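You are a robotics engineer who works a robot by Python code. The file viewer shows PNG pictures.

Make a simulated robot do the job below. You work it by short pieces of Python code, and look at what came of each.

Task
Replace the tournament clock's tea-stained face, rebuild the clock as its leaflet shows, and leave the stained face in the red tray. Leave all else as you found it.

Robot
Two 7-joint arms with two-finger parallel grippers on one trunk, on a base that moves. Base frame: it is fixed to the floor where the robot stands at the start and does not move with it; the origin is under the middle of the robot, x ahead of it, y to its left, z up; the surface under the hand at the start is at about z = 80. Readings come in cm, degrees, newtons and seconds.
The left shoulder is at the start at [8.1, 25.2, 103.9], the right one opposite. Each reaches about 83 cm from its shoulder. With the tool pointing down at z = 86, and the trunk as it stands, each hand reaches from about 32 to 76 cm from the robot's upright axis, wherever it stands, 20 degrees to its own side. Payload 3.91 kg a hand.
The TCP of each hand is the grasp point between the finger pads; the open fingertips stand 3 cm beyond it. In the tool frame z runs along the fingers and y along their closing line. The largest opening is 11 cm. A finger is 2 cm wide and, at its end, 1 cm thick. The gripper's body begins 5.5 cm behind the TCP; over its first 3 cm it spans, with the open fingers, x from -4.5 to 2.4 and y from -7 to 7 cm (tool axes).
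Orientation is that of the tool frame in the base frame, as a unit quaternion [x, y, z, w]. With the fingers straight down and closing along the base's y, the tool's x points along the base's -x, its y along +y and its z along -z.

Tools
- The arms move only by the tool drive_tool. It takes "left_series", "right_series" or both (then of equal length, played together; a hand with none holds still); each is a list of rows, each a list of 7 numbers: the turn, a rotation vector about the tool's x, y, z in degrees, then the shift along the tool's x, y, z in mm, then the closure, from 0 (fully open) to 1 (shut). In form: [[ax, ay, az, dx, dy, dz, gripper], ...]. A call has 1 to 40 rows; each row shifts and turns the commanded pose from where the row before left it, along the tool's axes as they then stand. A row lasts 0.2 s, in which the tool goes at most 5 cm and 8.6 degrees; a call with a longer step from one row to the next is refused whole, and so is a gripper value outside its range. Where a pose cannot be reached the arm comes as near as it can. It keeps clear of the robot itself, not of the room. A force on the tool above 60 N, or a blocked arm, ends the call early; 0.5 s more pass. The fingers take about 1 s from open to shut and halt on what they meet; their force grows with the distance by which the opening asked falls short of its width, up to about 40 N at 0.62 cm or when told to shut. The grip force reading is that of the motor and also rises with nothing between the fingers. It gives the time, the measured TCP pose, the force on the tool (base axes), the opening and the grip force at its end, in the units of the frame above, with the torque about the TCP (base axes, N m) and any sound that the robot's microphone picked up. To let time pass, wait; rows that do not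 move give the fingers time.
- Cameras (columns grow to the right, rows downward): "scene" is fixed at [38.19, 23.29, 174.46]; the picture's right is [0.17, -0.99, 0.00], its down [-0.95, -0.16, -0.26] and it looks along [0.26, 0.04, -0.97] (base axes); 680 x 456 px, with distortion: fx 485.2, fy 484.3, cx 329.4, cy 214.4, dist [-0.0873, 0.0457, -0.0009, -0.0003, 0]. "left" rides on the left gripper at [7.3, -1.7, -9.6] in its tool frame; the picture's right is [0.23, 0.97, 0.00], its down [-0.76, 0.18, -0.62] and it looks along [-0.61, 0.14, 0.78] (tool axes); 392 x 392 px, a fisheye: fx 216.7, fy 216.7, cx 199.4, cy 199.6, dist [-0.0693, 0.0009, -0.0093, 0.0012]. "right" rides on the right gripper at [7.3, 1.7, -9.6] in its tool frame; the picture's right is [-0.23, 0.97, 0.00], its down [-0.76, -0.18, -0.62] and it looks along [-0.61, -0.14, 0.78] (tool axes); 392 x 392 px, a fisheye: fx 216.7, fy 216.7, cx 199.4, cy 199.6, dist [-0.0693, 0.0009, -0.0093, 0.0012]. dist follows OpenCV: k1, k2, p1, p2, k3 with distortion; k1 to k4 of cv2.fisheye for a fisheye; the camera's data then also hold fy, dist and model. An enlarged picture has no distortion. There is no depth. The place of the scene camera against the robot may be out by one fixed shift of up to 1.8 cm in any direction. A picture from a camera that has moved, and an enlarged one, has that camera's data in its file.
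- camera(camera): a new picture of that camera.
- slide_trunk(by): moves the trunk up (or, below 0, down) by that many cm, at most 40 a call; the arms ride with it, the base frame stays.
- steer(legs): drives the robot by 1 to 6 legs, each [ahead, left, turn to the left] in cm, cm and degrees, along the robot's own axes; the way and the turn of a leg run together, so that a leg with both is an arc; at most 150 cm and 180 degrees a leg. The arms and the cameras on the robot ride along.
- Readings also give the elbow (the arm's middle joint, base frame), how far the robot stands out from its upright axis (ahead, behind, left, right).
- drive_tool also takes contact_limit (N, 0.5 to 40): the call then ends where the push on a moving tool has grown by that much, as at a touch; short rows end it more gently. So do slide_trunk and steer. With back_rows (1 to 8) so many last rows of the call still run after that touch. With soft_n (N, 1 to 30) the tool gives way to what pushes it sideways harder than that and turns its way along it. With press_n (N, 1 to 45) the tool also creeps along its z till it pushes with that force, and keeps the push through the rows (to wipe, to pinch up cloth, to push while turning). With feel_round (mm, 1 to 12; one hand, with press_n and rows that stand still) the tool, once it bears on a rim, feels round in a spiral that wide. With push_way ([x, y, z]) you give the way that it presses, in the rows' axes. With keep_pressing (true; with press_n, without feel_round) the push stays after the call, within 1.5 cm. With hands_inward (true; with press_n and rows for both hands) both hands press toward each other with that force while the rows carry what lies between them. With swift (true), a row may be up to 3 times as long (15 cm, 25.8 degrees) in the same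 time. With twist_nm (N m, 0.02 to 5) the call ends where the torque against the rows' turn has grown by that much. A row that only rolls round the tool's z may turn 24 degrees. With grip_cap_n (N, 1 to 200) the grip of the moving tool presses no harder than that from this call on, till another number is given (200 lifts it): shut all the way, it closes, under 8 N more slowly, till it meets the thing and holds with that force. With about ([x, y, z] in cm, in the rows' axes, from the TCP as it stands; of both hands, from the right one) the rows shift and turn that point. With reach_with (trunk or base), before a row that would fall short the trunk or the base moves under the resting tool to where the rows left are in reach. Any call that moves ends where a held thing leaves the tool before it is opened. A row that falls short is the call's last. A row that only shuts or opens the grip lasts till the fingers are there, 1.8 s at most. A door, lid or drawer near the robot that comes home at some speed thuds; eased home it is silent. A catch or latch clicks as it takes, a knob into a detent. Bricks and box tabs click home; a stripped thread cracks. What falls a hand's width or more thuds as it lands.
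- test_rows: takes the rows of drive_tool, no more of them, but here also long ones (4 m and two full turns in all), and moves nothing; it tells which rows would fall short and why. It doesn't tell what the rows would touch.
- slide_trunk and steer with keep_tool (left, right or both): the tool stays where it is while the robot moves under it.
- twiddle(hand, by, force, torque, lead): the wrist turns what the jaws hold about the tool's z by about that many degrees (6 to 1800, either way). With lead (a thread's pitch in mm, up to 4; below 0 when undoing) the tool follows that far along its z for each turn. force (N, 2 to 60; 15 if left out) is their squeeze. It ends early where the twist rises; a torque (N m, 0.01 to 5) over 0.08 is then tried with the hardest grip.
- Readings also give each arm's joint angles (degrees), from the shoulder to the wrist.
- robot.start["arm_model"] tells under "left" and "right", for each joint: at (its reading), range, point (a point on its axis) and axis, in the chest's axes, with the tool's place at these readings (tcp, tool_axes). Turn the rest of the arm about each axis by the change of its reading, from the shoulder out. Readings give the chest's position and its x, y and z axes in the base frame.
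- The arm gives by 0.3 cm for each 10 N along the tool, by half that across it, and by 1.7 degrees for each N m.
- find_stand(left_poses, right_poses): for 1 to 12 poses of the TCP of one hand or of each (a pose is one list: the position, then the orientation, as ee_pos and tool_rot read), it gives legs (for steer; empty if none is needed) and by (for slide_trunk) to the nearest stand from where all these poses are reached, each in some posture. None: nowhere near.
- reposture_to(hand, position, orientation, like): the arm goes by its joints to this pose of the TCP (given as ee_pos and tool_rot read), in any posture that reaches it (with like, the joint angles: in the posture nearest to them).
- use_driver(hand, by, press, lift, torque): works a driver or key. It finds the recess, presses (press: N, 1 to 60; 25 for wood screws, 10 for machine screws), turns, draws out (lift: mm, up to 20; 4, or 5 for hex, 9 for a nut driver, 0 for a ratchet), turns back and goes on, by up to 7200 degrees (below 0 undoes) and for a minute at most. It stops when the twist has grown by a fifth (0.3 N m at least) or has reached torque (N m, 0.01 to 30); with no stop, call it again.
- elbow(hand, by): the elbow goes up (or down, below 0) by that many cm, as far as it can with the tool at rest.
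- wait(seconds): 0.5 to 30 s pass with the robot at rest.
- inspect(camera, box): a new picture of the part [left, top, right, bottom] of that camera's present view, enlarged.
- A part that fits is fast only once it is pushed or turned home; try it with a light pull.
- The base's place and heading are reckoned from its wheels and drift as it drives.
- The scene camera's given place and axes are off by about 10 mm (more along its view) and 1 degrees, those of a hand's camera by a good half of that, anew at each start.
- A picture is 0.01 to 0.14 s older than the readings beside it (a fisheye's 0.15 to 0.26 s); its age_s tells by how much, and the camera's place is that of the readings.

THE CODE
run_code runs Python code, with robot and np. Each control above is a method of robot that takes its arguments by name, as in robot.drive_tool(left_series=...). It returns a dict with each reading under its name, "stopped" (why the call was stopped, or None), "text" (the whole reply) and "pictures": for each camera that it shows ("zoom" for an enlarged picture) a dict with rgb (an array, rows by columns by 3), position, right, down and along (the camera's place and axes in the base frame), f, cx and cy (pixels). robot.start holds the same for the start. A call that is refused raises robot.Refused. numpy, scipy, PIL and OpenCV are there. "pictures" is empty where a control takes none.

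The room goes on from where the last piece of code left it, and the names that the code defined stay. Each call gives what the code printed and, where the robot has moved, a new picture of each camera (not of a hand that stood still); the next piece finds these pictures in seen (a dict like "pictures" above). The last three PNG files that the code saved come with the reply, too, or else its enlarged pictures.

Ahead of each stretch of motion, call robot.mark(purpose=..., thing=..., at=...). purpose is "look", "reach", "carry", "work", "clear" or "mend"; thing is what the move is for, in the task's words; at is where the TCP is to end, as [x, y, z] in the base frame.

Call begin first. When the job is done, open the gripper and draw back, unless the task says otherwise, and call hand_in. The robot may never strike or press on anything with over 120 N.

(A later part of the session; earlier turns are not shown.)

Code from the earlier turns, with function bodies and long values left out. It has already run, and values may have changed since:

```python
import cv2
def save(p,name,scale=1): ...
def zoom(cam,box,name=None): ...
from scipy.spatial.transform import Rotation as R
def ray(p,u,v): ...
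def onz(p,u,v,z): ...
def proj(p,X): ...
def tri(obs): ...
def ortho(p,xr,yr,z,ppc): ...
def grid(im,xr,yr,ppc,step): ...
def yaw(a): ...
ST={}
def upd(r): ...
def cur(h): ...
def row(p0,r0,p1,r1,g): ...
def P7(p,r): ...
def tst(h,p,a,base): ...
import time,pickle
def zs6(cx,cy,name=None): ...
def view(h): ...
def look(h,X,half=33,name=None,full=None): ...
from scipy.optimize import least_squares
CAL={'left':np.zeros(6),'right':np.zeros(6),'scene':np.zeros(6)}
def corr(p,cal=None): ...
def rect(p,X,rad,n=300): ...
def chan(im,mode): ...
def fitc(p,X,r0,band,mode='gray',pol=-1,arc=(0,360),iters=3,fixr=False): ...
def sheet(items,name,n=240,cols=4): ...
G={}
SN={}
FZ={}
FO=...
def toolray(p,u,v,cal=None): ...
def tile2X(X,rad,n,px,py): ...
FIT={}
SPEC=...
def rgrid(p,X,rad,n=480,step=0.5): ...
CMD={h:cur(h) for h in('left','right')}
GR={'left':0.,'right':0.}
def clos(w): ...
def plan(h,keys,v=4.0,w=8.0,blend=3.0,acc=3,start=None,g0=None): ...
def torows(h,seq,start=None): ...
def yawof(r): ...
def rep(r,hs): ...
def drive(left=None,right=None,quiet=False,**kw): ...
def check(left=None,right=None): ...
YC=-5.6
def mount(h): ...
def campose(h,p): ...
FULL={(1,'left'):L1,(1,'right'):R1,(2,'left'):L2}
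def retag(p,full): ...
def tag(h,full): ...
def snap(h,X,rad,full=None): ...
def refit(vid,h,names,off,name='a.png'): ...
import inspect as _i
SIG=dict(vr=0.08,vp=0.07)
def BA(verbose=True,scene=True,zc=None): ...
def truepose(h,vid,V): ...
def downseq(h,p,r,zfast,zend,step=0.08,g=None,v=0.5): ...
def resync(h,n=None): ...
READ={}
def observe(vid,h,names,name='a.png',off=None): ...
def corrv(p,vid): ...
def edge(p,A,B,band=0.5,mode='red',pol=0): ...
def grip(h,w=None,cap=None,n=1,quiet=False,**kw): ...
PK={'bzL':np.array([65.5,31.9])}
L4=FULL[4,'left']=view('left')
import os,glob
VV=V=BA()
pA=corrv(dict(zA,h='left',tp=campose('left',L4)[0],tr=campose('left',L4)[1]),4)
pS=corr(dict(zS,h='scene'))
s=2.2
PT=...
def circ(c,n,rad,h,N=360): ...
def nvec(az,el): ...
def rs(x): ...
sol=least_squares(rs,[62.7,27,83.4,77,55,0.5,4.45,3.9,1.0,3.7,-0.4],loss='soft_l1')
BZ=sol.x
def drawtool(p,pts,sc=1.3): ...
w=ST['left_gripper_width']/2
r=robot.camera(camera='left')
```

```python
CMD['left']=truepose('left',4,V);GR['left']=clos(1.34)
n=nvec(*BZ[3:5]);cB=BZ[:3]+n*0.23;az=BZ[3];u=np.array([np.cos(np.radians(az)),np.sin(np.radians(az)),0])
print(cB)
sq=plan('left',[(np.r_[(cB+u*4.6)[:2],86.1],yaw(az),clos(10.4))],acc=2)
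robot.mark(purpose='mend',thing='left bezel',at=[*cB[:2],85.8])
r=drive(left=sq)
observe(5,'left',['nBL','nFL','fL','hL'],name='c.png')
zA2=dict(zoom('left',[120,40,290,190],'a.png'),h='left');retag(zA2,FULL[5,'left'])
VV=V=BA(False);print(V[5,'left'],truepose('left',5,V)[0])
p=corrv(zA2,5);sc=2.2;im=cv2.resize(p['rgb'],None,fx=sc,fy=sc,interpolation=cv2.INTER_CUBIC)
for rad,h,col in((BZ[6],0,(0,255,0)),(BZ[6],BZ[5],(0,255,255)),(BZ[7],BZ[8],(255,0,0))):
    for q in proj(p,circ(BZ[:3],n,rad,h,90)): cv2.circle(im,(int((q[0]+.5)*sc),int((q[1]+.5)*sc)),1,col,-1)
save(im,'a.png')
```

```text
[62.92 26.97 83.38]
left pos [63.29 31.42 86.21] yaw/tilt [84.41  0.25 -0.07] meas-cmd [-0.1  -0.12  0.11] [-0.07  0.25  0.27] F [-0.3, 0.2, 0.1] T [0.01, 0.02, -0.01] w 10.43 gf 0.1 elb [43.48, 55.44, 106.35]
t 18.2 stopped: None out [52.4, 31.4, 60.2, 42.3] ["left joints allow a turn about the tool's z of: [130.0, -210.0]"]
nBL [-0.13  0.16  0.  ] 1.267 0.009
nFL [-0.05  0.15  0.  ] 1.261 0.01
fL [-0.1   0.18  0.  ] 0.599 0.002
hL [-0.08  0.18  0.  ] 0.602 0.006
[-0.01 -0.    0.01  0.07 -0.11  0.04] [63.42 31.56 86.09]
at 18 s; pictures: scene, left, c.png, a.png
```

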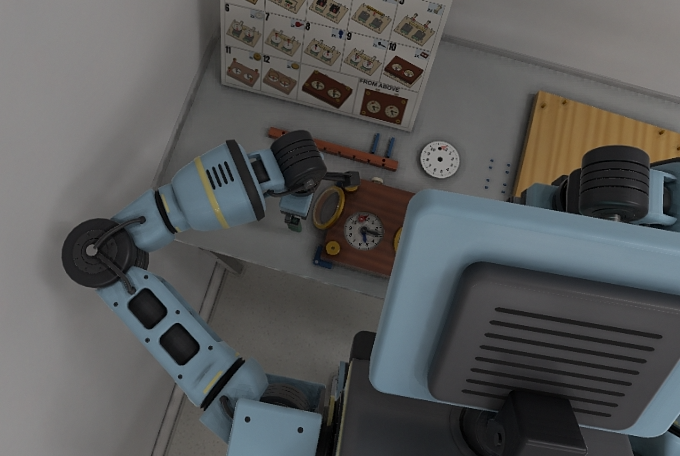

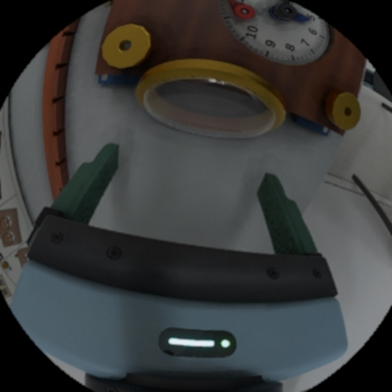

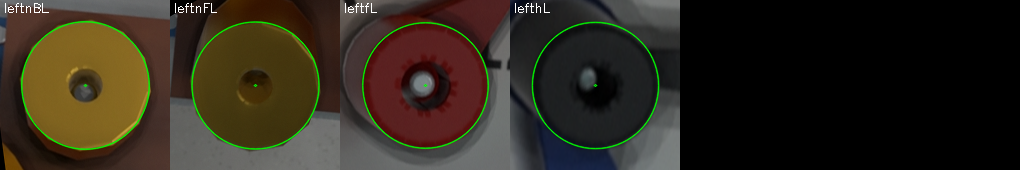

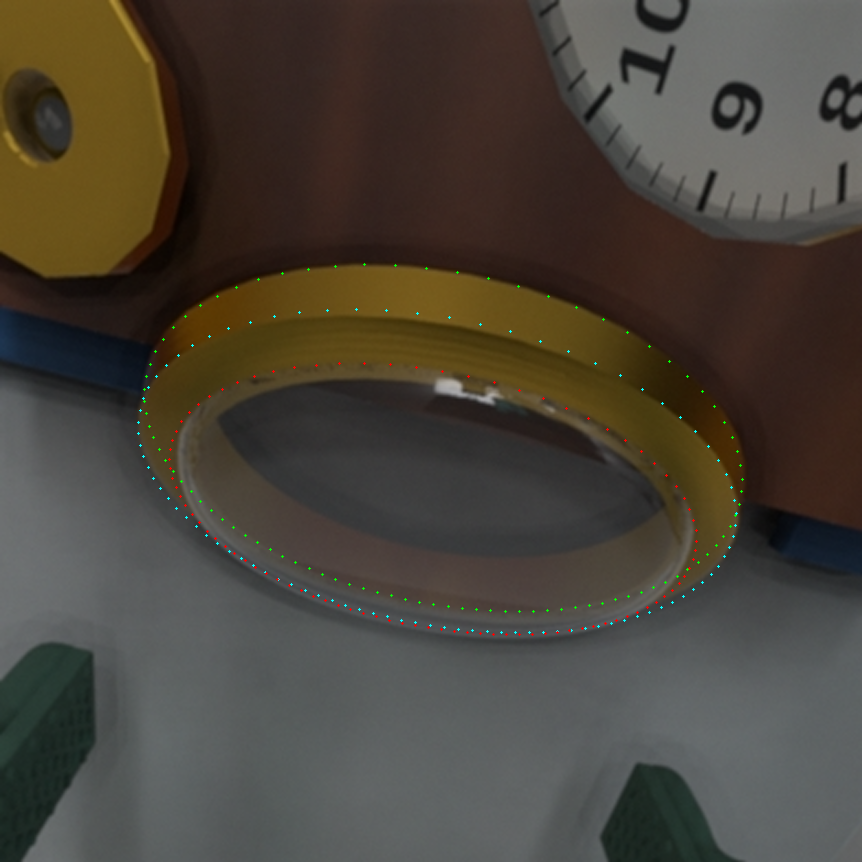

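```python
CMD['left']=truepose('left',5,V)
sq=plan('left',[(np.r_[cB[:2],85.8],yaw(az),None)],v=0.5,acc=0)
r=drive(left=sq,contact_limit=4)
if not r['stopped']:
    r=grip('left',cap=9)
    zoom('left',[110,90,280,260],'a.png')
```

```text
left pos [62.8  26.89 86.  ] yaw/tilt [84.    0.17 -0.15] meas-cmd [-0.12 -0.08  0.2 ] [-0.15  0.17 -0.14] F [0.0, -0.6, 0.3] T [0.0, -0.02, 0.01] w 10.43 gf 0.0 elb [46.55, 53.09, 106.94]
t 20.7 stopped: None out [52.0, 31.5, 57.9, 42.3] ["left joints allow a turn about the tool's z of: [140.0, -200.0]"]
left pos [62.83 26.91 85.98] yaw/tilt [84.    0.17 -0.15] meas-cmd [-0.09 -0.06  0.18] [-0.15  0.17 -0.14] F [0.4, 0.2, -0.5] T [-0.01, 0.02, 0.0] w 8.76 gf 6.3 elb [46.55, 53.09, 106.94]
t 22.3 stopped: None out [51.2, 31.5, 57.9, 42.3] ["left joints allow a turn about the tool's z of: [140.0, -200.0]"]
at 22 s; pictures: scene, left, a.png
```

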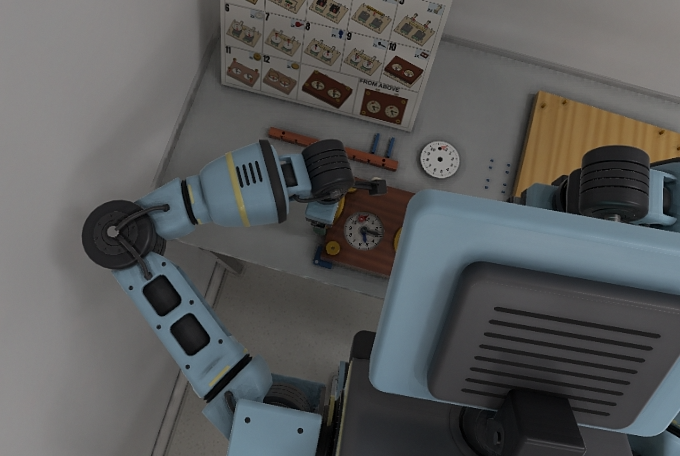

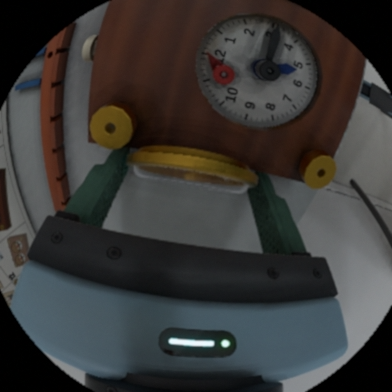

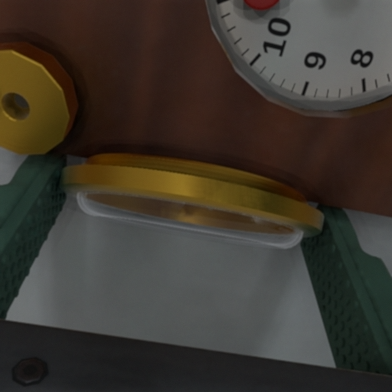

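```python
zoom('left',[160,128,230,198],'a.png')
p0,r0=CMD['left']
PK['bzL']=np.array([65.2,31.3])
out=np.r_[PK['bzL']+u[:2]*1.9,p0[2]+0.1]
sq=plan('left',[(p0+u*1.2+[0,0,0.6],None,None),(out+[0,0,0.5]-u*0.8,None,None),(out,None,None)],v=1.2,acc=2,blend=1)
r=drive(left=sq)
zoom('left',[110,90,280,260],'b.png')
```

```text
left pos [65.25 33.21 86.13] yaw/tilt [84.    0.17 -0.15] meas-cmd [-0.14  0.02  0.23] [-0.15  0.17 -0.14] F [-0.3, -0.6, -0.5] T [0.04, -0.01, 0.01] w 8.76 gf 5.9 elb [43.67, 55.35, 106.1]
t 24.4 stopped: None out [53.6, 31.5, 60.3, 42.3] ["left joints allow a turn about the tool's z of: [120.0, -210.0]"]
at 24 s; pictures: scene, left, a.png, b.png
```

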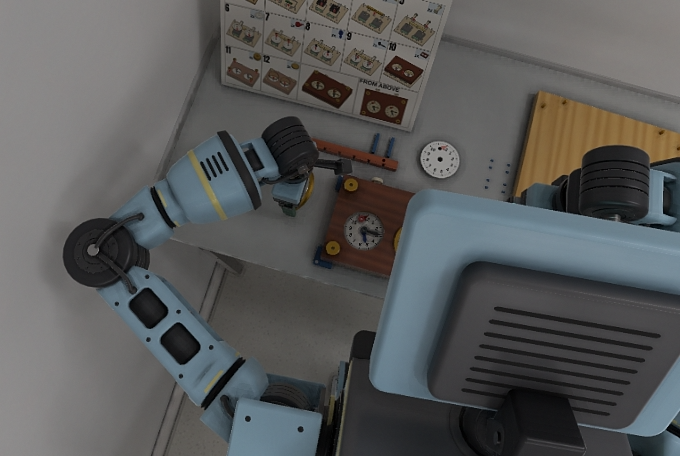

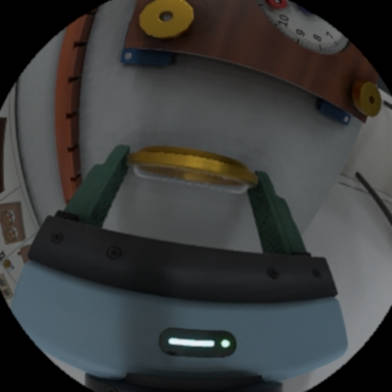

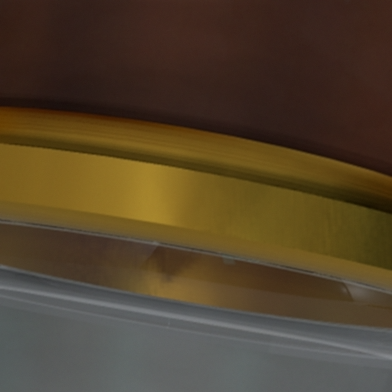

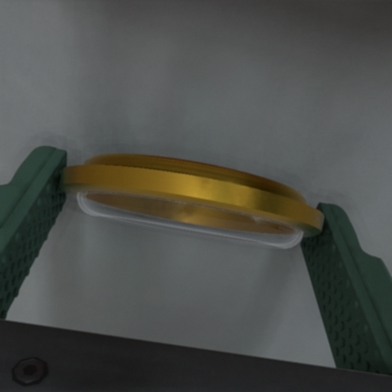

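```python
p0,r0=CMD['left'];sq=[]
def cen(th):
    t=np.radians(th)
    if th>37.6: return -4.45*np.cos(t)+0.23*np.sin(t),4.45*np.sin(t)+0.23*np.cos(t)
    a=cen(37.61);t0=np.radians(37.6)
    return a[0]+(-3.8*np.cos(t)+0.73*np.sin(t))-(-3.8*np.cos(t0)+0.73*np.sin(t0)),3.8*np.sin(t)+0.73*np.cos(t)
c0=cen(51)
for th in [47,42,37,32,27,22,17,13,10,7.5,5,3.5,2,0.5,-1,-2.5,-4]:
    c=cen(th);sq.append((p0+u*(c[0]-c0[0])+[0,0,c[1]-c0[1]-0.1],r0,1.0))
print(sq[-1][0])
r=drive(left=sq,contact_limit=6)
print(resync('left')[0])
zoom('left',[110,90,280,260],'b.png')
```

```text
[65.19 31.16 82.66]
left pos [65.18 31.12 83.08] yaw/tilt [84.    0.17 -0.15] meas-cmd [-0.01 -0.04  0.42] [-0.15  0.17 -0.14] F [0.5, 1.2, 3.4] T [-0.04, -0.02, 0.02] w 8.77 gf 6.2 elb [45.02, 54.45, 105.57]
t 28.0 stopped: None out [53.4, 31.4, 59.4, 42.4] ["left joints allow a turn about the tool's z of: [130.0, -210.0]"]
[65.11 31.2  83.04]
at 28 s; pictures: scene, left, b.png
```

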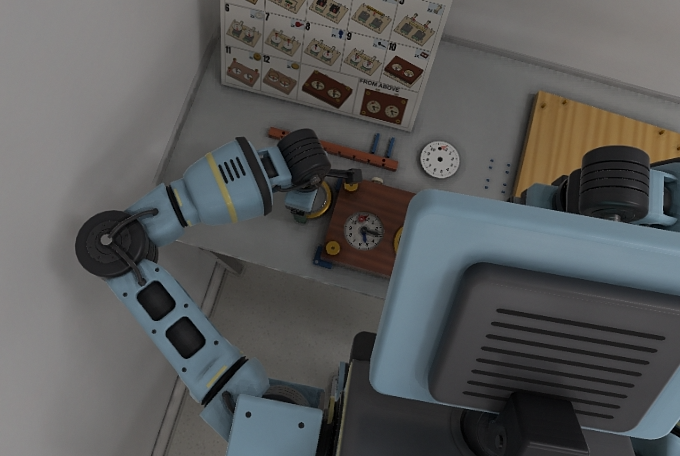

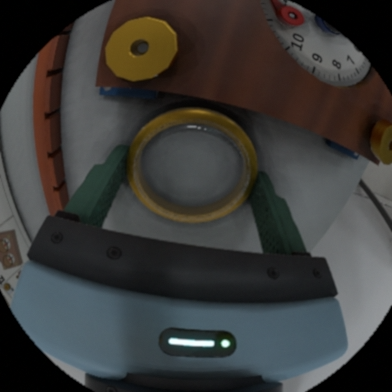

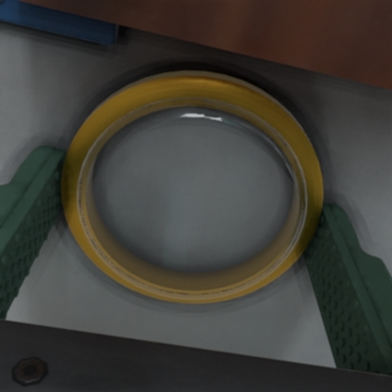

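```python
import re,types
src=_i.getsource(BA) if False else None
ZC={'nBL':85.52}
def BA(verbose=True,scene=True,zc=None,only=None):
    zc=zc or ZC
    fits={k:f for k,f in FIT.items() if scene or k[1]!='scene'}
    names=sorted({k[2] for k in fits}); views=sorted({k[:2] for k in fits if k[1]!='scene'})
    cams=['left','right','scene']
    x0=np.concatenate([CAL[c] for c in cams]+[G[n] for n in names]+[np.zeros(6*len(views)),[0.95,0.08]])
    raw={k:ray(f['p'],*f['uv']) for k,f in fits.items()}
    fraw=[(FZ[k],sy,sx,*ray(FZ[k],*uv)) for k,sy,sx,uv in FO]
    rd={v:READ[v][0]-campose(v[1],FULL[v])[0] for v in views if v in READ}
    def res(x,det=False):
        cal={c:x[6*i:6*i+6] for i,c in enumerate(cams)};P={n:x[18+3*i:21+3*i] for i,n in enumerate(names)}
        o0=18+3*len(names);V={v:x[o0+6*i:o0+6*i+6] for i,v in enumerate(views)};a,dl=x[-2:]
        out=[];D={}
        Rc={c:R.from_rotvec(cal[c][:3],degrees=True).as_matrix() for c in cams}
        Rv=dict(zip(views,R.from_rotvec(np.array([V[v][:3] for v in views]),degrees=True).as_matrix()))
        for k,f in fits.items():
            o,d=raw[k];h=k[1];p=f['p']
            if h=='scene': o=o+cal[h][3:];d=Rc[h]@d;s=0.04
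            else:
                if 'T' not in p: p['T']=p['tr'].as_matrix()
                T=p['T'];o=o+T@cal[h][3:];d=T@Rc[h]@T.T@d
                o=p['tp']+Rv[k[:2]]@(o-p['tp'])+V[k[:2]][3:];d=Rv[k[:2]]@d;s=0.015 if k[2][0]!='b' else 0.06
            w=P[k[2]]-o;e=w-d*(w@d);out+=list(e/s);D[k]=np.linalg.norm(e)
        for p,sy,sx,o,d in fraw:
            if 'T' not in p: p['T']=p['tr'].as_matrix()
            h=p['h'];T=p['T'];o=T.T@(o-p['tp'])+cal[h][3:];d=Rc[h]@T.T@d
            w=np.array([sx*a,sy*(p['w']/2+dl),3.0])-o;e=w-d*(w@d);out+=list(e/0.03);D['fing',h,sy,sx,p['w']]=np.linalg.norm(e)
        for c in cams: out+=list(cal[c][:3]/(0.6 if c!='scene' else 1))+list(cal[c][3:]/(0.5 if c!='scene' else 1.5))
        for v in views:
            out+=list(V[v][:3]/SIG['vr'])+list(V[v][3:]/SIG['vp'])
            if v in rd: out+=list((V[v][3:]-rd[v])/0.09)
        out+=[(a-0.95)/0.1,(dl-0.05)/0.1]
        for grp in(['nFR','nBR','nFL','nBL'],['sFR','sFL','sBL','sBR'],['hR','hL'],['fR','fL'],['bzR','bzL']):
            g=[P[n][2] for n in grp if n in P]
            if len(g)>1: out+=list((np.array(g)-np.mean(g))/0.02)
        for n,z in zc.items(): out.append((P[n][2]-z)/0.05)
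        return (cal,P,V,a,dl,D) if det else np.array(out)
    s=least_squares(res,x0,loss='soft_l1',f_scale=3.0)
    cal,P,V,a,dl,D=res(s.x,True)
    for c in cams: CAL[c]=cal[c].copy()
    for n in names: G[n]=P[n].copy()
    sd=np.sqrt(np.diag(np.linalg.inv(s.jac.T@s.jac)))
    if verbose:
        for i,c in enumerate(cams): print(c,cal[c],'+-',sd[6*i:6*i+6])
        for i,n in enumerate(names): print(n,P[n],'+-',sd[18+3*i:21+3*i])
        print('a,dl',round(a,3),round(dl,3),'cost',round(s.cost,1)); print('worst',[(k,round(float(v),3)) for k,v in sorted(D.items(),key=lambda t:-t[1])[:4]])
        for v in views[-4:]: print(v,V[v])
    return V
VV=V=BA()
def phase(f,N=12):
    d=f['E']-f['C'][:2];th=np.arctan2(d[:,1],d[:,0]);rr=np.linalg.norm(d,axis=1);rr=np.clip(rr-np.median(rr),-.04,.04)
    c=(rr*np.exp(1j*N*th)).mean();return round(float((np.degrees(np.angle(c))/N+180/N)%(360/N)),1),round(float(abs(c)),4)
print({k:phase(f) for k,f in FIT.items() if k[2][0]=='n'})
```

```text
left [-0.09 -0.17  0.23  0.3   0.48 -0.34] +- [0.12 0.11 0.1  0.05 0.04 0.05]
right [-0.06  0.27  0.04 -0.17 -0.19 -0.41] +- [0.12 0.15 0.11 0.05 0.04 0.07]
scene [-0.34  0.36  0.76 -0.19 -0.87 -0.28] +- [0.49 0.48 0.16 0.75 0.8  0.34]
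bzL [59.55 19.24 84.33] +- [0.04 0.06 0.09]
bzR [58.58  8.85 84.33] +- [0.06 0.06 0.09]
fL [61.8  20.08 83.73] +- [0.03 0.04 0.05]
fR [60.83  9.69 83.73] +- [0.04 0.04 0.05]
hL [59.55 19.24 84.67] +- [0.03 0.04 0.05]
hR [58.59  8.86 84.67] +- [0.04 0.04 0.05]
nBL [67.58 23.22 85.53] +- [0.03 0.04 0.04]
nBR [65.72  3.45 85.53] +- [0.05 0.05 0.05]
nFL [54.79 24.42 85.54] +- [0.03 0.04 0.05]
nFR [52.94  4.64 85.56] +- [0.05 0.05 0.05]
sFL [52.47 27.21 80.69] +- [0.04 0.05 0.06]
sFR [50.15  2.33 80.7 ] +- [0.06 0.05 0.06]
a,dl 0.962 0.107 cost 24.9
worst [(('fing', 'right', 1, -1, 11.01), 0.037), (('fing', 'left', 1, 1, 11.0), 0.03), (('fing', 'left', -1, 1, 11.0), 0.022), ((1, 'right', 'hR'), 0.02)]
(2, 'left') [-0.   -0.02  0.04  0.05  0.01  0.08]
(3, 'left') [ 0.   -0.    0.01  0.02  0.04 -0.  ]
(4, 'left') [ 0.02 -0.02 -0.03 -0.12 -0.04 -0.01]
(5, 'left') [-0.01 -0.    0.01  0.04 -0.12  0.1 ]
{(1, 'right', 'nFR'): (9.6, 0.0079), (1, 'right', 'nBR'): (9.5, 0.008), (1, 'right', 'nFL'): (10.1, 0.0045), (1, 'right', 'nBL'): (9.4, 0.0084), (1, 'left', 'nFR'): (9.8, 0.0076), (1, 'left', 'nBR'): (10.0, 0.0088), (1, 'left', 'nFL'): (9.6, 0.0087), (1, 'left', 'nBL'): (10.2, 0.008), (0, 'scene', 'nFR'): (8.7, 0.0078), (0, 'scene', 'nBR'): (8.7, 0.0083), (0, 'scene', 'nBL'): (8.6, 0.0093), (0, 'scene', 'nFL'): (8.7, 0.0081), (2, 'left', 'nFL'): (9.8, 0.0089), (2, 'left', 'nFR'): (9.4, 0.0088), (3, 'left', 'nFL'): (9.7, 0.0095), (4, 'left', 'nBL'): (9.8, 0.0073), (4, 'left', 'nFL'): (9.2, 0.0083), (5, 'left', 'nBL'): (9.7, 0.0092), (5, 'left', 'nFL'): (9.8, 0.008)}
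at 28 s; pictures: none, as the robot has not moved
```

```python
def here(h):
    CMD[h]=resync(h);return CMD[h]
BZL_park=(np.array([65.15,31.2,83.1]),yaw(az))
p0,r0=CMD['left'];CMD['left']=(np.r_[65.12,31.2,82.95],r0);p0=CMD['left'][0];GR['left']=clos(8.76)
robot.mark(purpose='clear',thing='left bezel',at=[65.1,31.2,88])
s1=[(p0+[0,0,0.1],r0,clos(10.0))]*2
drive(left=s1,quiet=True)
YN=9.6
sq=plan('left',[(p0+[0,0,7.0],yaw(az-12),None),(np.r_[G['nBL'][:2],90.3],yaw(YN),clos(4.4))],blend=2.5)
robot.mark(purpose='reach',thing='back left nut',at=[*G['nBL'][:2],87.5])
if check(left=sq): r=drive(left=sq)
observe(6,'left',['nBL','nFL','fL','hL'],name='c.png')
VV=V=BA(False);print(V[6,'left'],truepose('left',6,V)[0],G['nBL'])
```

```text
test: every row is in reach
left pos [67.47 22.99 90.15] yaw/tilt [9.06 0.03 0.34] meas-cmd [-0.11 -0.23 -0.15] [ 0.34  0.03 -0.54] F [0.4, -0.3, 0.0] T [-0.01, -0.01, 0.01] w 6.1 gf 0.1 elb [50.58, 48.73, 107.84]
t 32.0 stopped: None out [54.8, 31.5, 53.6, 42.3] ["left joints allow a turn about the tool's z of: [60.0, -280.0]"]
nBL [ 0.01 -0.04  0.  ] 1.269 0.008
nFL [ 0.06 -0.09  0.  ] 1.277 0.012
fL [ 0.03 -0.05  0.  ] 0.596 0.001
hL [ 0.03 -0.05  0.  ] 0.597 0.007
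[ 0.01  0.02 -0.07 -0.03  0.02  0.05] [67.56 23.16 90.05] [67.57 23.2  85.54]
at 33 s; pictures: scene, left, c.png
```

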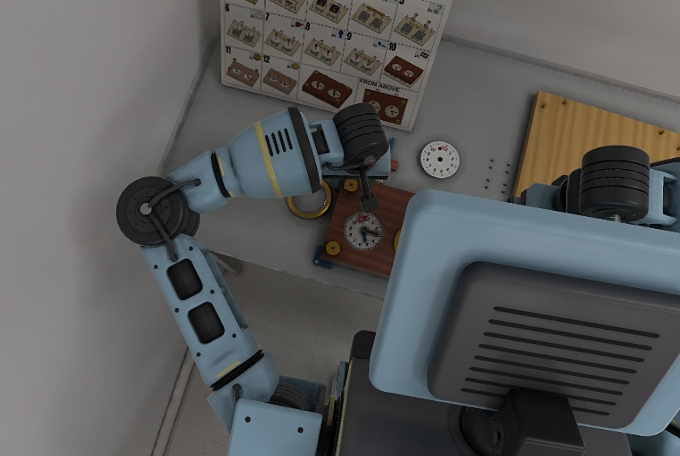

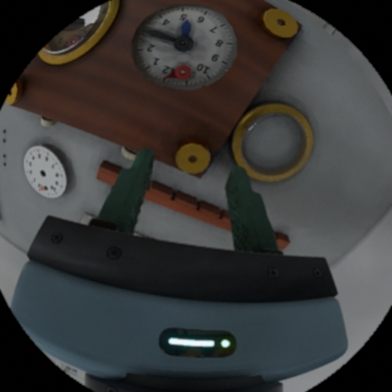

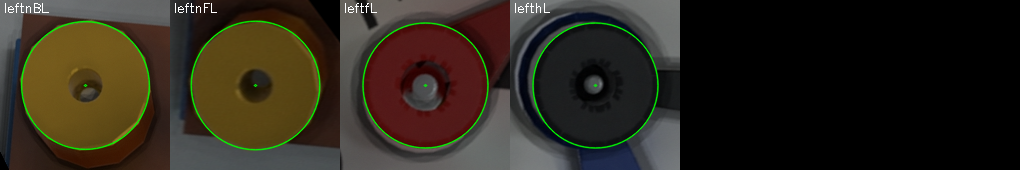

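```python
SN[6,'left','dialL']=snap('left',[59.55,19.24,83],4.3,FULL[6,'left']);SN[6,'left','new']=snap('left',[77.5,5.3,81.2],4.5,FULL[6,'left'])
SN[6,'left','pkbzL']=snap('left',[65.1,31.2,81],5,FULL[6,'left'])
CMD['left']=truepose('left',6,V)
sq=plan('left',[(np.r_[G['nBL'][:2],87.35],yaw(YN),None)],v=1.2,acc=2)
r=drive(left=sq,grip_cap_n=25)
robot.mark(purpose='work',thing='back left nut',at=[*G['nBL'][:2],89])
r=grip('left',cap=25)
p0,r0=CMD['left']
sq=[(p0+[0,0,0.1*(i+1)],r0,1.0) for i in range(5)]
r=drive(left=sq,contact_limit=12)
zoom('left',[140,110,250,220],'a.png')
```

```text
left pos [67.54 23.12 87.55] yaw/tilt [ 9.64  0.32 -0.26] meas-cmd [-0.03 -0.08  0.2 ] [-0.26  0.32  0.04] F [0.0, 0.0, 0.1] T [0.01, 0.03, 0.0] w 4.39 gf 0.1 elb [50.82, 48.78, 106.27]
t 34.0 stopped: None out [55.1, 31.5, 53.8, 42.3] ["left joints allow a turn about the tool's z of: [60.0, -280.0]"]
left pos [67.54 23.13 87.55] yaw/tilt [ 9.64  0.32 -0.26] meas-cmd [-0.03 -0.07  0.2 ] [-0.26  0.32  0.04] F [-0.4, 0.5, 0.1] T [0.0, -0.01, 0.0] w 2.38 gf 23.5 elb [50.82, 48.78, 106.27]
t 35.3 stopped: None out [55.1, 31.5, 53.8, 42.3] ["left joints allow a turn about the tool's z of: [60.0, -280.0]"]
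left pos [67.4  23.3  87.77] yaw/tilt [ 9.64  0.33 -0.14] meas-cmd [-0.17  0.1  -0.08] [-0.14  0.33  0.04] F [0.3, -2.0, -5.5] T [0.04, -0.03, 0.1] w 2.38 gf 23.3 elb [51.03, 49.35, 106.32]
t 36.6 stopped: None out [55.0, 31.5, 53.8, 42.3] ["left joints allow a turn about the tool's z of: [60.0, -280.0]"]
at 37 s; pictures: scene, left, a.png
```

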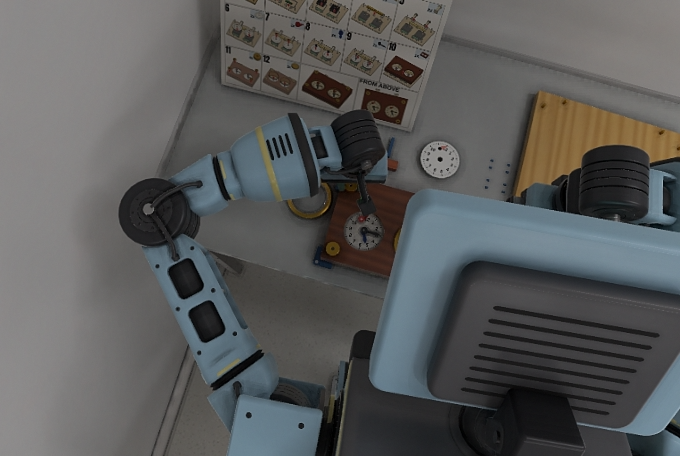

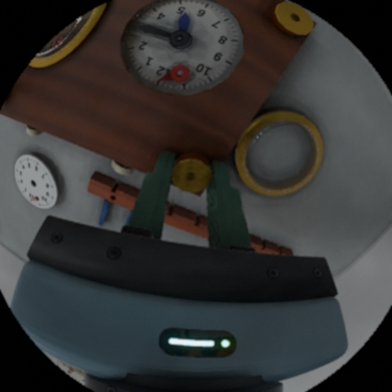

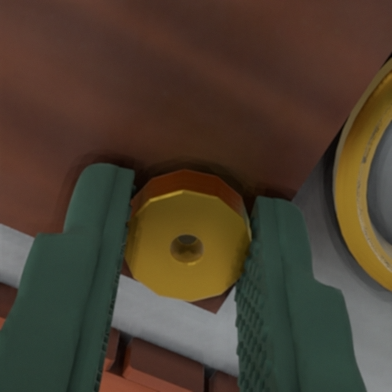

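```python
def scenefit(nm,X=None,show=None):
    X=G[nm] if X is None else X
    p=snap('scene',X,3.2);r0,b,m,pol=SPEC[nm[0]];f=fitc(p,X,r0,b,m,pol)
    if show: save(p,show)
    return f
for nm in('nFL','hL'): f=scenefit(nm,show='a.png' if nm=='hL' else None);print(nm,f['C']-G[nm],f['r'],f['rms'])
Lx=view('left');print(campose('left',Lx)[0],yawof(campose('left',Lx)[1]))
def intool(h,X,r0,b,m,pol,full=None,show=None):
    """fit a level circle near X (base) and give its centre in the tool frame"""
    full=full or view(h);p=snap(h,X,max(r0*1.3,1.3),full);f=fitc(p,X,r0,b,m,pol)
    if show: sheet([(p,f['C'],max(r0*1.5,.8),'',f)],show,n=400,cols=1)
    return p['tr'].inv().apply(f['C']-p['tp']),f
for nm in('hL','fL','nFL'): t,f=intool('left',G[nm],*SPEC[nm[0]],full=Lx);print(nm,f['C']-G[nm],round(f['r'],3))
t,f=intool('left',G['nBL']+[0,0,0.2],*SPEC['n'],full=Lx,show='b.png');print(t,f['C'],f['r'])
pn=snap('left',[77.5,5.3,81.2],4.5,Lx)
for p in(corrv(SN[6,'left','new'],6),pn):
    f=fitc(p,[77.6,5.2,81.2],3.9,0.8,'gray',-1,iters=5);print(f['C'],f['r'],f['rms'])
```

```text
nFL [-0.12  0.04  0.  ] 1.2713512708065158 0.007911186194586861
hL [-0.1   0.03  0.  ] 0.6063222232279036 0.0022507583012458254
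[67.54 23.27 87.63] [ 9.7   0.32 -0.17]
hL [-0.09  0.11  0.  ] 0.657
fL [-0.12  0.02  0.  ] 0.606
nFL [-0.21  0.04  0.  ] 1.284
[ 0.09 -0.01  1.89] [67.44 23.24 85.74] 1.2830695324602714
[77.88  6.17 81.2 ] 4.02134838407138 0.009935930078882382
[77.76  6.21 81.2 ] 4.0035286632032205 0.008334934784901327
at 37 s; pictures: a.png, b.png
```

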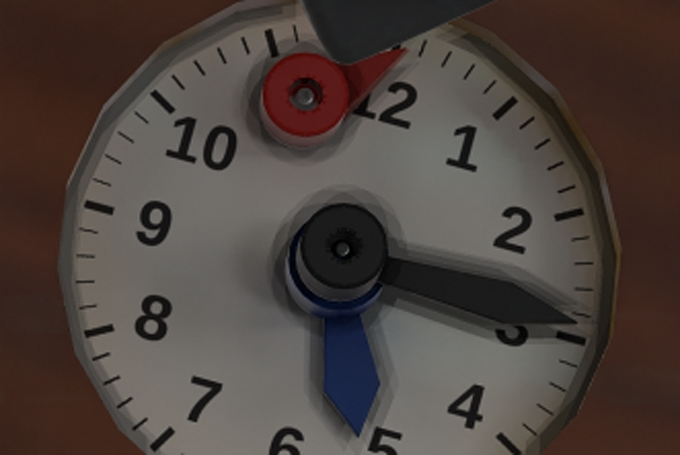

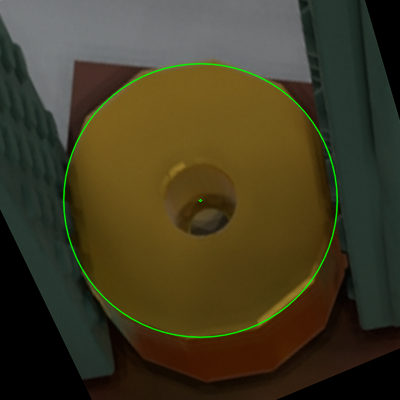

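```python
r=drive(left=[(p0+[0,0,0.25],r0,1.0),(p0,r0,1.0)],quiet=True)
r=upd(robot.twiddle(hand='left',by=-360,force=20,lead=-1.0))
print(r['text'])
```

```text
time: 66.1
left_ee_pos: [67.44, 23.04, 87.57]
left_tool_rot: [0.997, 0.076, -0.003, 0.002]
left_ft_force: [-0.1, 0.1, 0.3]
left_mean force: [0.23, 0.08, 0.04]
left_torque: [-0.01, 0.01, -0.02]
left_gripper_width: 3.83
left_grip_force: 0.1
left_joint angles: [116.8, 45.7, -77.5, 108.9, -91.5, 98.6, 71.5]
left_elbow: [50.74, 48.52, 101.87]
right_ee_pos: [60.02, -6.04, 105.02]
right_tool_rot: [0.002, 1.0, -0.001, 0.0]
right_ft_force: [0.3, 0.1, 0.3]
right_mean force: [-0.02, -0.03, 0.07]
right_torque: [0.01, -0.02, -0.02]
right_gripper_width: 11.01
right_grip_force: 0.0
right_joint angles: [132.2, 22.3, -64.5, 105.9, -72.9, 114.9, -90.8]
right_elbow: [56.4, -33.58, 110.22]
trunk travel left (down, up): [-30.4, 21.0]
robot x, y, heading: [17.29, 2.17, -0.2]
stands out: [59.6, 31.5, 54.1, 42.3]
chest position: [23.82, 2.04, 105.39]
chest axes: [[0.8348, -0.0025, -0.5506], [0.003, 1.0, 0.0], [0.5506, -0.0016, 0.8348]]
fingers rolled: -360.0
strokes: 4
at 66 s; pictures: scene, left
```

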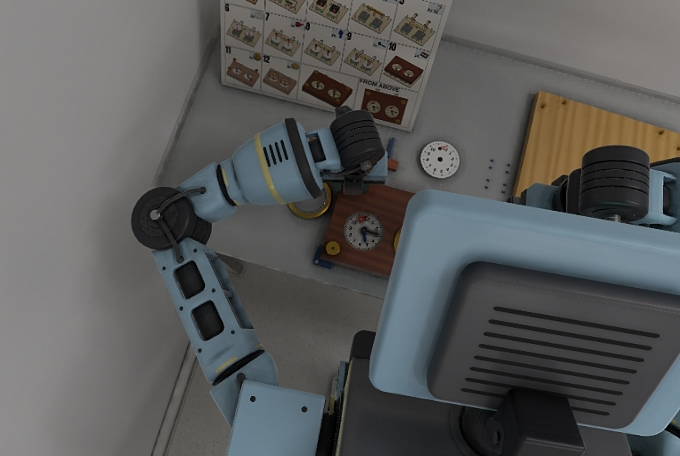

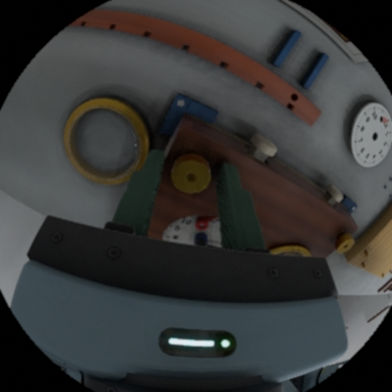

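```python
print(yawof(cur('left')[1]))
G['xBL1']=G['nBL'].copy();SPEC['x']=SPEC['n']
G['sBL']=np.array([70.3,25.4,80.7])
observe(7,'left',['nBR','fL','xBL1'],name='c.png')
L7=FULL[7,'left']
fx=FIT.pop((7,'left','xBL1'))
VV=V=BA(False);print(V[7,'left'],truepose('left',7,V)[0])
p=corrv(fx['p'],7);o,d=ray(p,*fx['uv']);t=((G['nBL']-o)[:2]@d[:2])/(d[:2]@d[:2]);print('nut top on its axis',o+t*d,phase(fx))
zoom('left',[165,140,220,195],'a.png');zoom('left',[150,90,290,230],'b.png')
```

```text
[-171.28    0.33   -0.25]
nBR [-0.18  0.05  0.  ] 1.25 0.013
fL [-0.13  0.08  0.  ] 0.601 0.005
xBL1 [-0.22  0.05  0.  ] 1.285 0.012
[ 0.01 -0.    0.06  0.09 -0.09  0.  ] [67.48 23.16 87.54]
nut top on its axis [67.55 23.19 85.71] (2.4, 0.0095)
at 66 s; pictures: c.png, a.png, b.png
```

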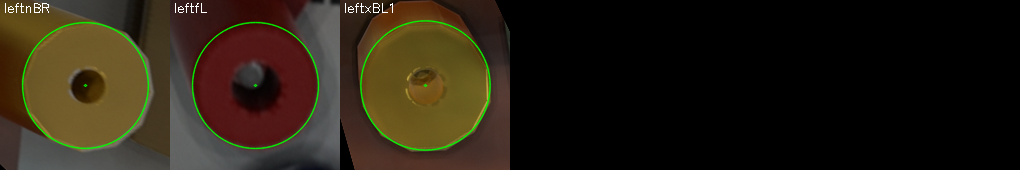

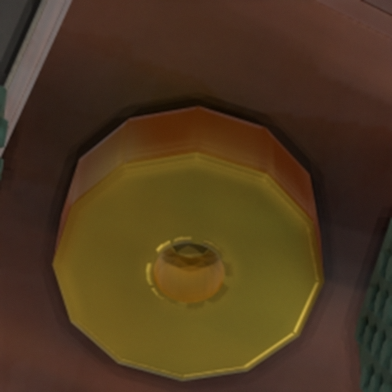

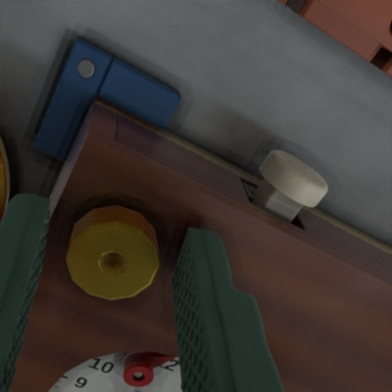

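```python
CMD['left']=truepose('left',7,V)
r=upd(robot.twiddle(hand='left',by=-1440,force=20,lead=-1.7))
def brief(r,h):
    p,q=cur(h);print(h,p,yawof(q),'F',ST[h+'_ft_force'],'T',ST[h+'_torque'],'w',ST[h+'_gripper_width'],'gf',ST[h+'_grip_force'],'elb',ST[h+'_elbow'],'t',ST['time'],r['stopped'])
    print([l for l in r['text'].split('\n') if not l.startswith(('left_','right_','time','trunk','robot x','stands','chest'))])
brief(r,'left')
zoom('left',[140,110,250,220],'a.png')
```

```text
left [67.48 23.3  87.89] [-90.98  -0.64  -0.98] F [0.6, 1.0, 0.0] T [0.0, 0.02, -0.02] w 3.76 gf 0.0 elb [50.91, 47.28, 95.74] t 135.1 None
['fingers rolled: -980.0', 'strokes: 6']
at 135 s; pictures: scene, left, a.png
```

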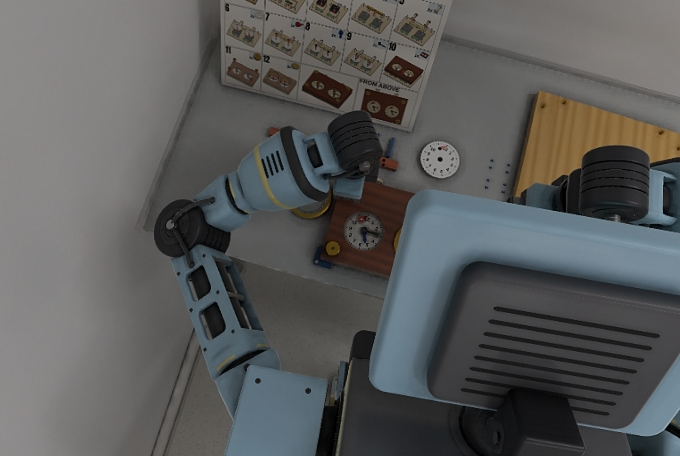

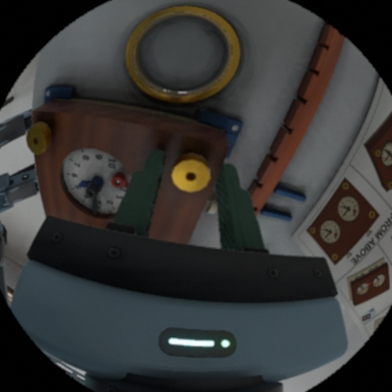

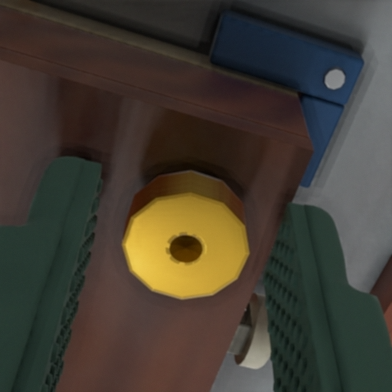

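```python
G['xBL1']=G['nBL']+[0,0,0.6]
observe(8,'left',['nFL','fL','hL','xBL1'],name='c.png')
fx=FIT.pop((8,'left','xBL1'))
VV=V=BA(False);print(V[8,'left'],truepose('left',8,V)[0],yawof(truepose('left',8,V)[1]))
def onaxis(p,uv,A):
    o,d=ray(p,*uv);t=((A-o)[:2]@d[:2])/(d[:2]@d[:2]);return o+t*d
p=corrv(fx['p'],8);top=onaxis(p,fx['uv'],G['nBL']);print('nut top',top,phase(fx))
z=corrv(snap('left',top-[0,0,0.5],2.0,FULL[8,'left']),8)
def overlay(p,circs,name,sc=2.2,gain=1.5):
    im=cv2.resize(p['rgb'],None,fx=sc,fy=sc,interpolation=cv2.INTER_CUBIC);im=np.clip(im*gain,0,255).astype(np.uint8)
    for c,rad,col in circs:
        for q in proj(corr(p),circ(np.array(c,float),np.array([0,0,1.]),rad,0,61)): cv2.circle(im,(int((q[0]+.5)*sc),int((q[1]+.5)*sc)),1,col,-1)
    if name: save(im,name)
    return im
overlay(z,[(top,1.29,(0,255,0)),(top-[0,0,1.0],1.29,(0,255,255)),([*top[:2],83.92],1.29,(255,0,0))],'a.png')
# stud top from the first views of nut FL / FR
obs=[]
for k,X in(((1,'right','nFR'),None),((1,'left','nFR'),None),((0,'scene','nFR'),None)):
    p=FIT[k]['p'];p=corrv(p,k[0]) if k[1]!='scene' else corr(p)
    obs.append(overlay(p,[(G['nFR'],0.35,(0,255,0)),(G['nFR']-[0,0,.5],0.2,(255,0,0))],None,sc=1,gain=1.2))
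    u,v=proj(p,G['nFR']).astype(int);obs[-1]=cv2.resize(obs[-1][v-45:v+45,u-45:u+45],None,fx=3.5,fy=3.5,interpolation=cv2.INTER_CUBIC)
save(np.hstack(obs),'b.png')
```

```text
nFL [-0.06  0.14  0.  ] 1.251 0.014
fL [-0.08  0.16  0.  ] 0.603 0.006
hL [-0.07  0.17  0.  ] 0.609 0.009
xBL1 [-0.14  0.26  0.  ] 1.238 0.01
[-0.02  0.    0.02  0.07 -0.08  0.03] [67.49 23.24 87.98] [-91.1   -0.71  -0.87]
nut top [67.51 23.21 85.95] (21.3, 0.0077)
Traceback (most recent call last):
  File "code47", line 23, in <module>
    save(np.hstack(obs),'b.png')
         ~~~~~~~~~^^^^^
ValueError: all the input array dimensions except for the concatenation axis must match exactly, but along dimension 0, the array at index 0 has size 315 and the array at index 2 has size 294
at 135 s; pictures: c.png, a.png
```

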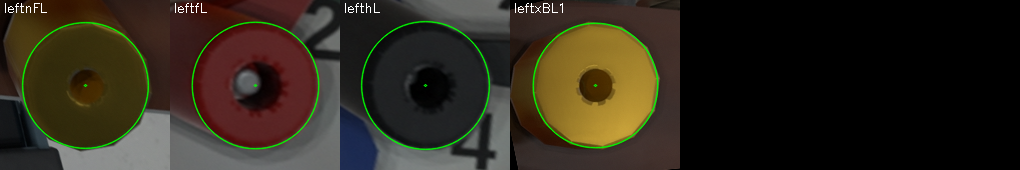

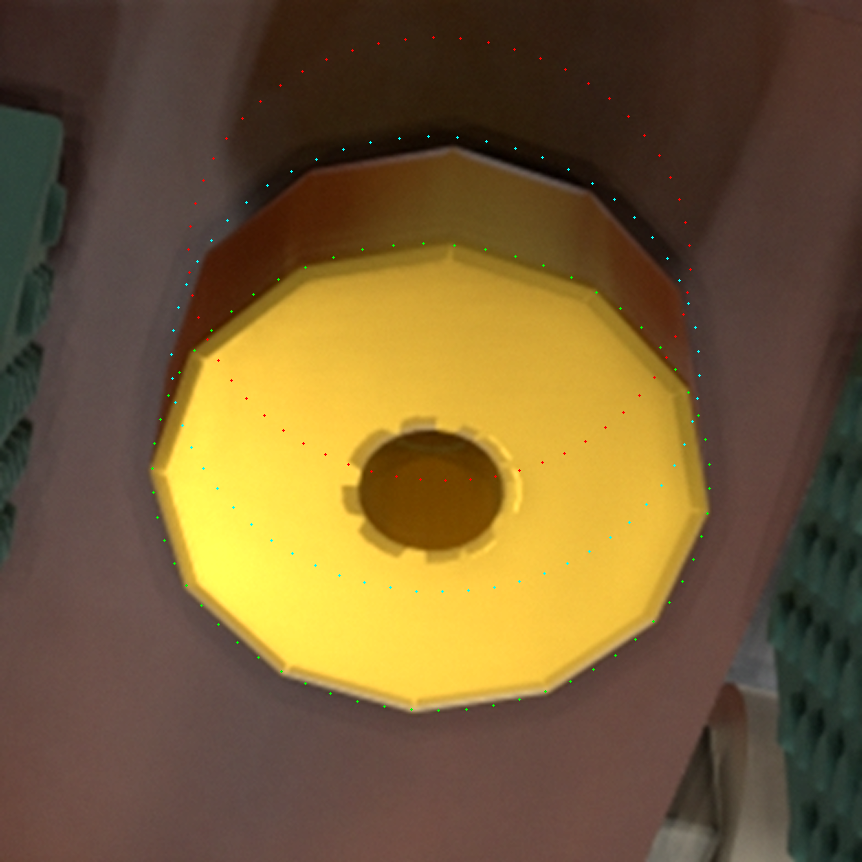

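```python
CMD['left']=truepose('left',8,V);GR['left']=clos(3.76)
sq=plan('left',[(np.r_[G['nBL'][:2],87.8],yaw(-91),None)],v=0.3,w=1,acc=0)
drive(left=sq,quiet=True)
t0=time.time()
r=upd(robot.twiddle(hand='left',by=-1440,force=20,lead=-1.0)); brief(r,'left'); print(time.time()-t0)
zoom('left',[140,110,250,220],'a.png')
```

```text
left [67.49 23.06 88.54] [-90.97  -0.4   -0.08] F [1.0, 0.3, 0.4] T [-0.03, -0.01, -0.03] w 2.33 gf 18.9 elb [51.35, 47.95, 98.2] t 151.7 it has come off its thread and is still held
['fingers rolled: -180.0', 'strokes: 2', 'stopped: it has come off its thread and is still held']
39.41232371330261
at 152 s; pictures: scene, left, a.png
```

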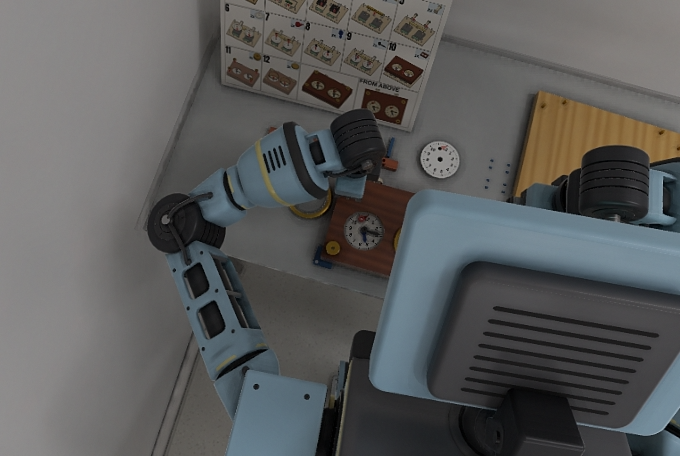

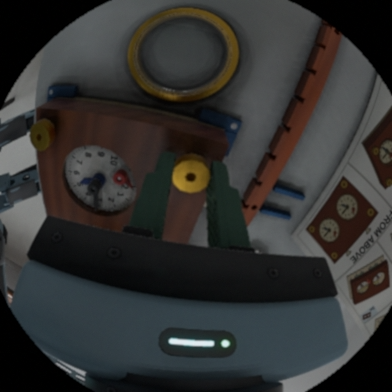

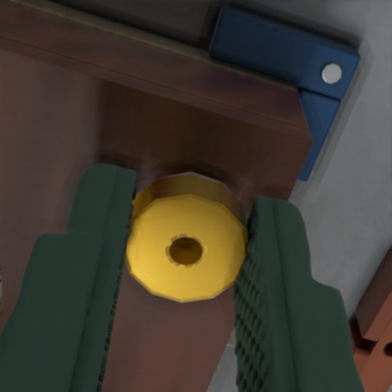

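```python
xr=(58,84);yr=(14,42)
save(grid(ortho(corrv(tag('left',FULL[7,'left']),7),xr,yr,80.0,24),xr,yr,24,2),'a.png')
def relocate(h,names,quiet=False):
    """true tool pose from the readings and known features (features held fixed)"""
    full=view(h);tp,tr=campose(h,full);obs=[]
    for nm in names:
        r0,b,m,pol=SPEC[nm[0]];p=snap(h,G[nm],max(r0*1.25,1.3),full);best=None
        for dx in(-.2,0,.2):
            for dy in(-.2,0,.2):
                f=fitc(p,G[nm]+[dx,dy,0],r0,b,m,pol);sc=f['rms']+0.2*abs(f['r']-r0)+0.02*(1-len(f['E'])/120)
                if best is None or sc<best[0]: best=(sc,f)
        f=best[1];obs.append((nm,*ray(corr(p),*f['uv']),f))
    rd=cur(h)[0]-tp
    def rs(x):
        Rv=R.from_rotvec(x[:3],degrees=True);out=[]
        for nm,o,d,f in obs:
            o2=tp+Rv.apply(o-tp)+x[3:];d2=Rv.apply(d);w=G[nm]-o2;out+=list((w-d2*(w@d2))/0.02)
        return np.array(out+list(x[:3]/0.08)+list(x[3:]/0.07)+list((x[3:]-rd)/0.09))
    s=least_squares(rs,np.zeros(6),loss='soft_l1',f_scale=3);x=s.x
    LAST[h]=dict(full=full,x=x,tp=tp,tr=tr)
    P=(tp+x[3:],R.from_rotvec(x[:3],degrees=True)*tr)
    if not quiet: print('reloc',h,P[0],yawof(P[1]),'corr',x,'res',np.abs(s.fun[:3*len(obs)]).max().round(1),[(o[0],round(o[3]['r'],2)) for o in obs])
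    return P
LAST={}
def lsnap(h,X,rad):
    """enlarged picture with the last relocated pose"""
    l=LAST[h];p=snap(h,X,rad,l['full']);q=dict(corr(p));dR=R.from_rotvec(l['x'][:3],degrees=True)
    q['position']=p['tp']+dR.apply(q['position']-p['tp'])+l['x'][3:]
    for k in('right','down','along'): q[k]=dR.apply(q[k])
    q['tp']=p['tp']+l['x'][3:];q['tr']=dR*p['tr']
    return q
CMD['left']=relocate('left',['nFL','fL','hL']);GR['left']=1.0
def heldfit(h,depth,r0,b,m,pol,show=None):
    """a level circle of known radius held near the tool's axis: its centre in the tool frame"""
    l=LAST[h];tp=l['tp']+l['x'][3:];X=tp+[0,0,-depth];p=lsnap(h,X,max(r0*1.3,1.3));f=fitc(p,X,r0,b,m,pol)
    if show: sheet([(p,f['C'],max(r0*1.5,.8),'',f)],show,n=400,cols=1)
    o=p['position'];Cs=o+(f['C']-o)*r0/f['r']
    return p['tr'].inv().apply(f['C']-p['tp']),p['tr'].inv().apply(Cs-p['tp']),round(f['r'],3)
print(heldfit('left',1.85,1.27,0.25,'yel',-1,'b.png'))
PK['nBL']=np.array([72.7,29.0])
p0,r0=CMD['left']
sq=plan('left',[(p0+[0,0,2.5],yaw(-85),None),(np.r_[PK['nBL'],90.5],yaw(-12),None),(np.r_[PK['nBL'],84.3],yaw(YC),None)],v=3,blend=[1.0,2])
check(left=sq)
```

```text
reloc left [67.5  23.15 88.41] [-91.04  -0.36  -0.03] corr [ 0.01 -0.01 -0.    0.05  0.    0.  ] res 0.2 [('nFL', np.float64(1.27)), ('fL', np.float64(0.6)), ('hL', np.float64(0.61))]
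(array([ 0.07, -0.01,  1.85]), array([-0.01,  0.  ,  1.97]), np.float64(1.257))
test: left hand would fall short: row 8, 9, 10, 11, 12, 13, 14 (row 8: joint 1, 3, 7 at its end (1 is at the shoulder); short by 0.7 cm and 8.0 degrees; another posture of the arm reaches the last pose; with reach_with the robot looks for a place from which the rows are in reach)
at 152 s; pictures: scene, a.png, b.png
```

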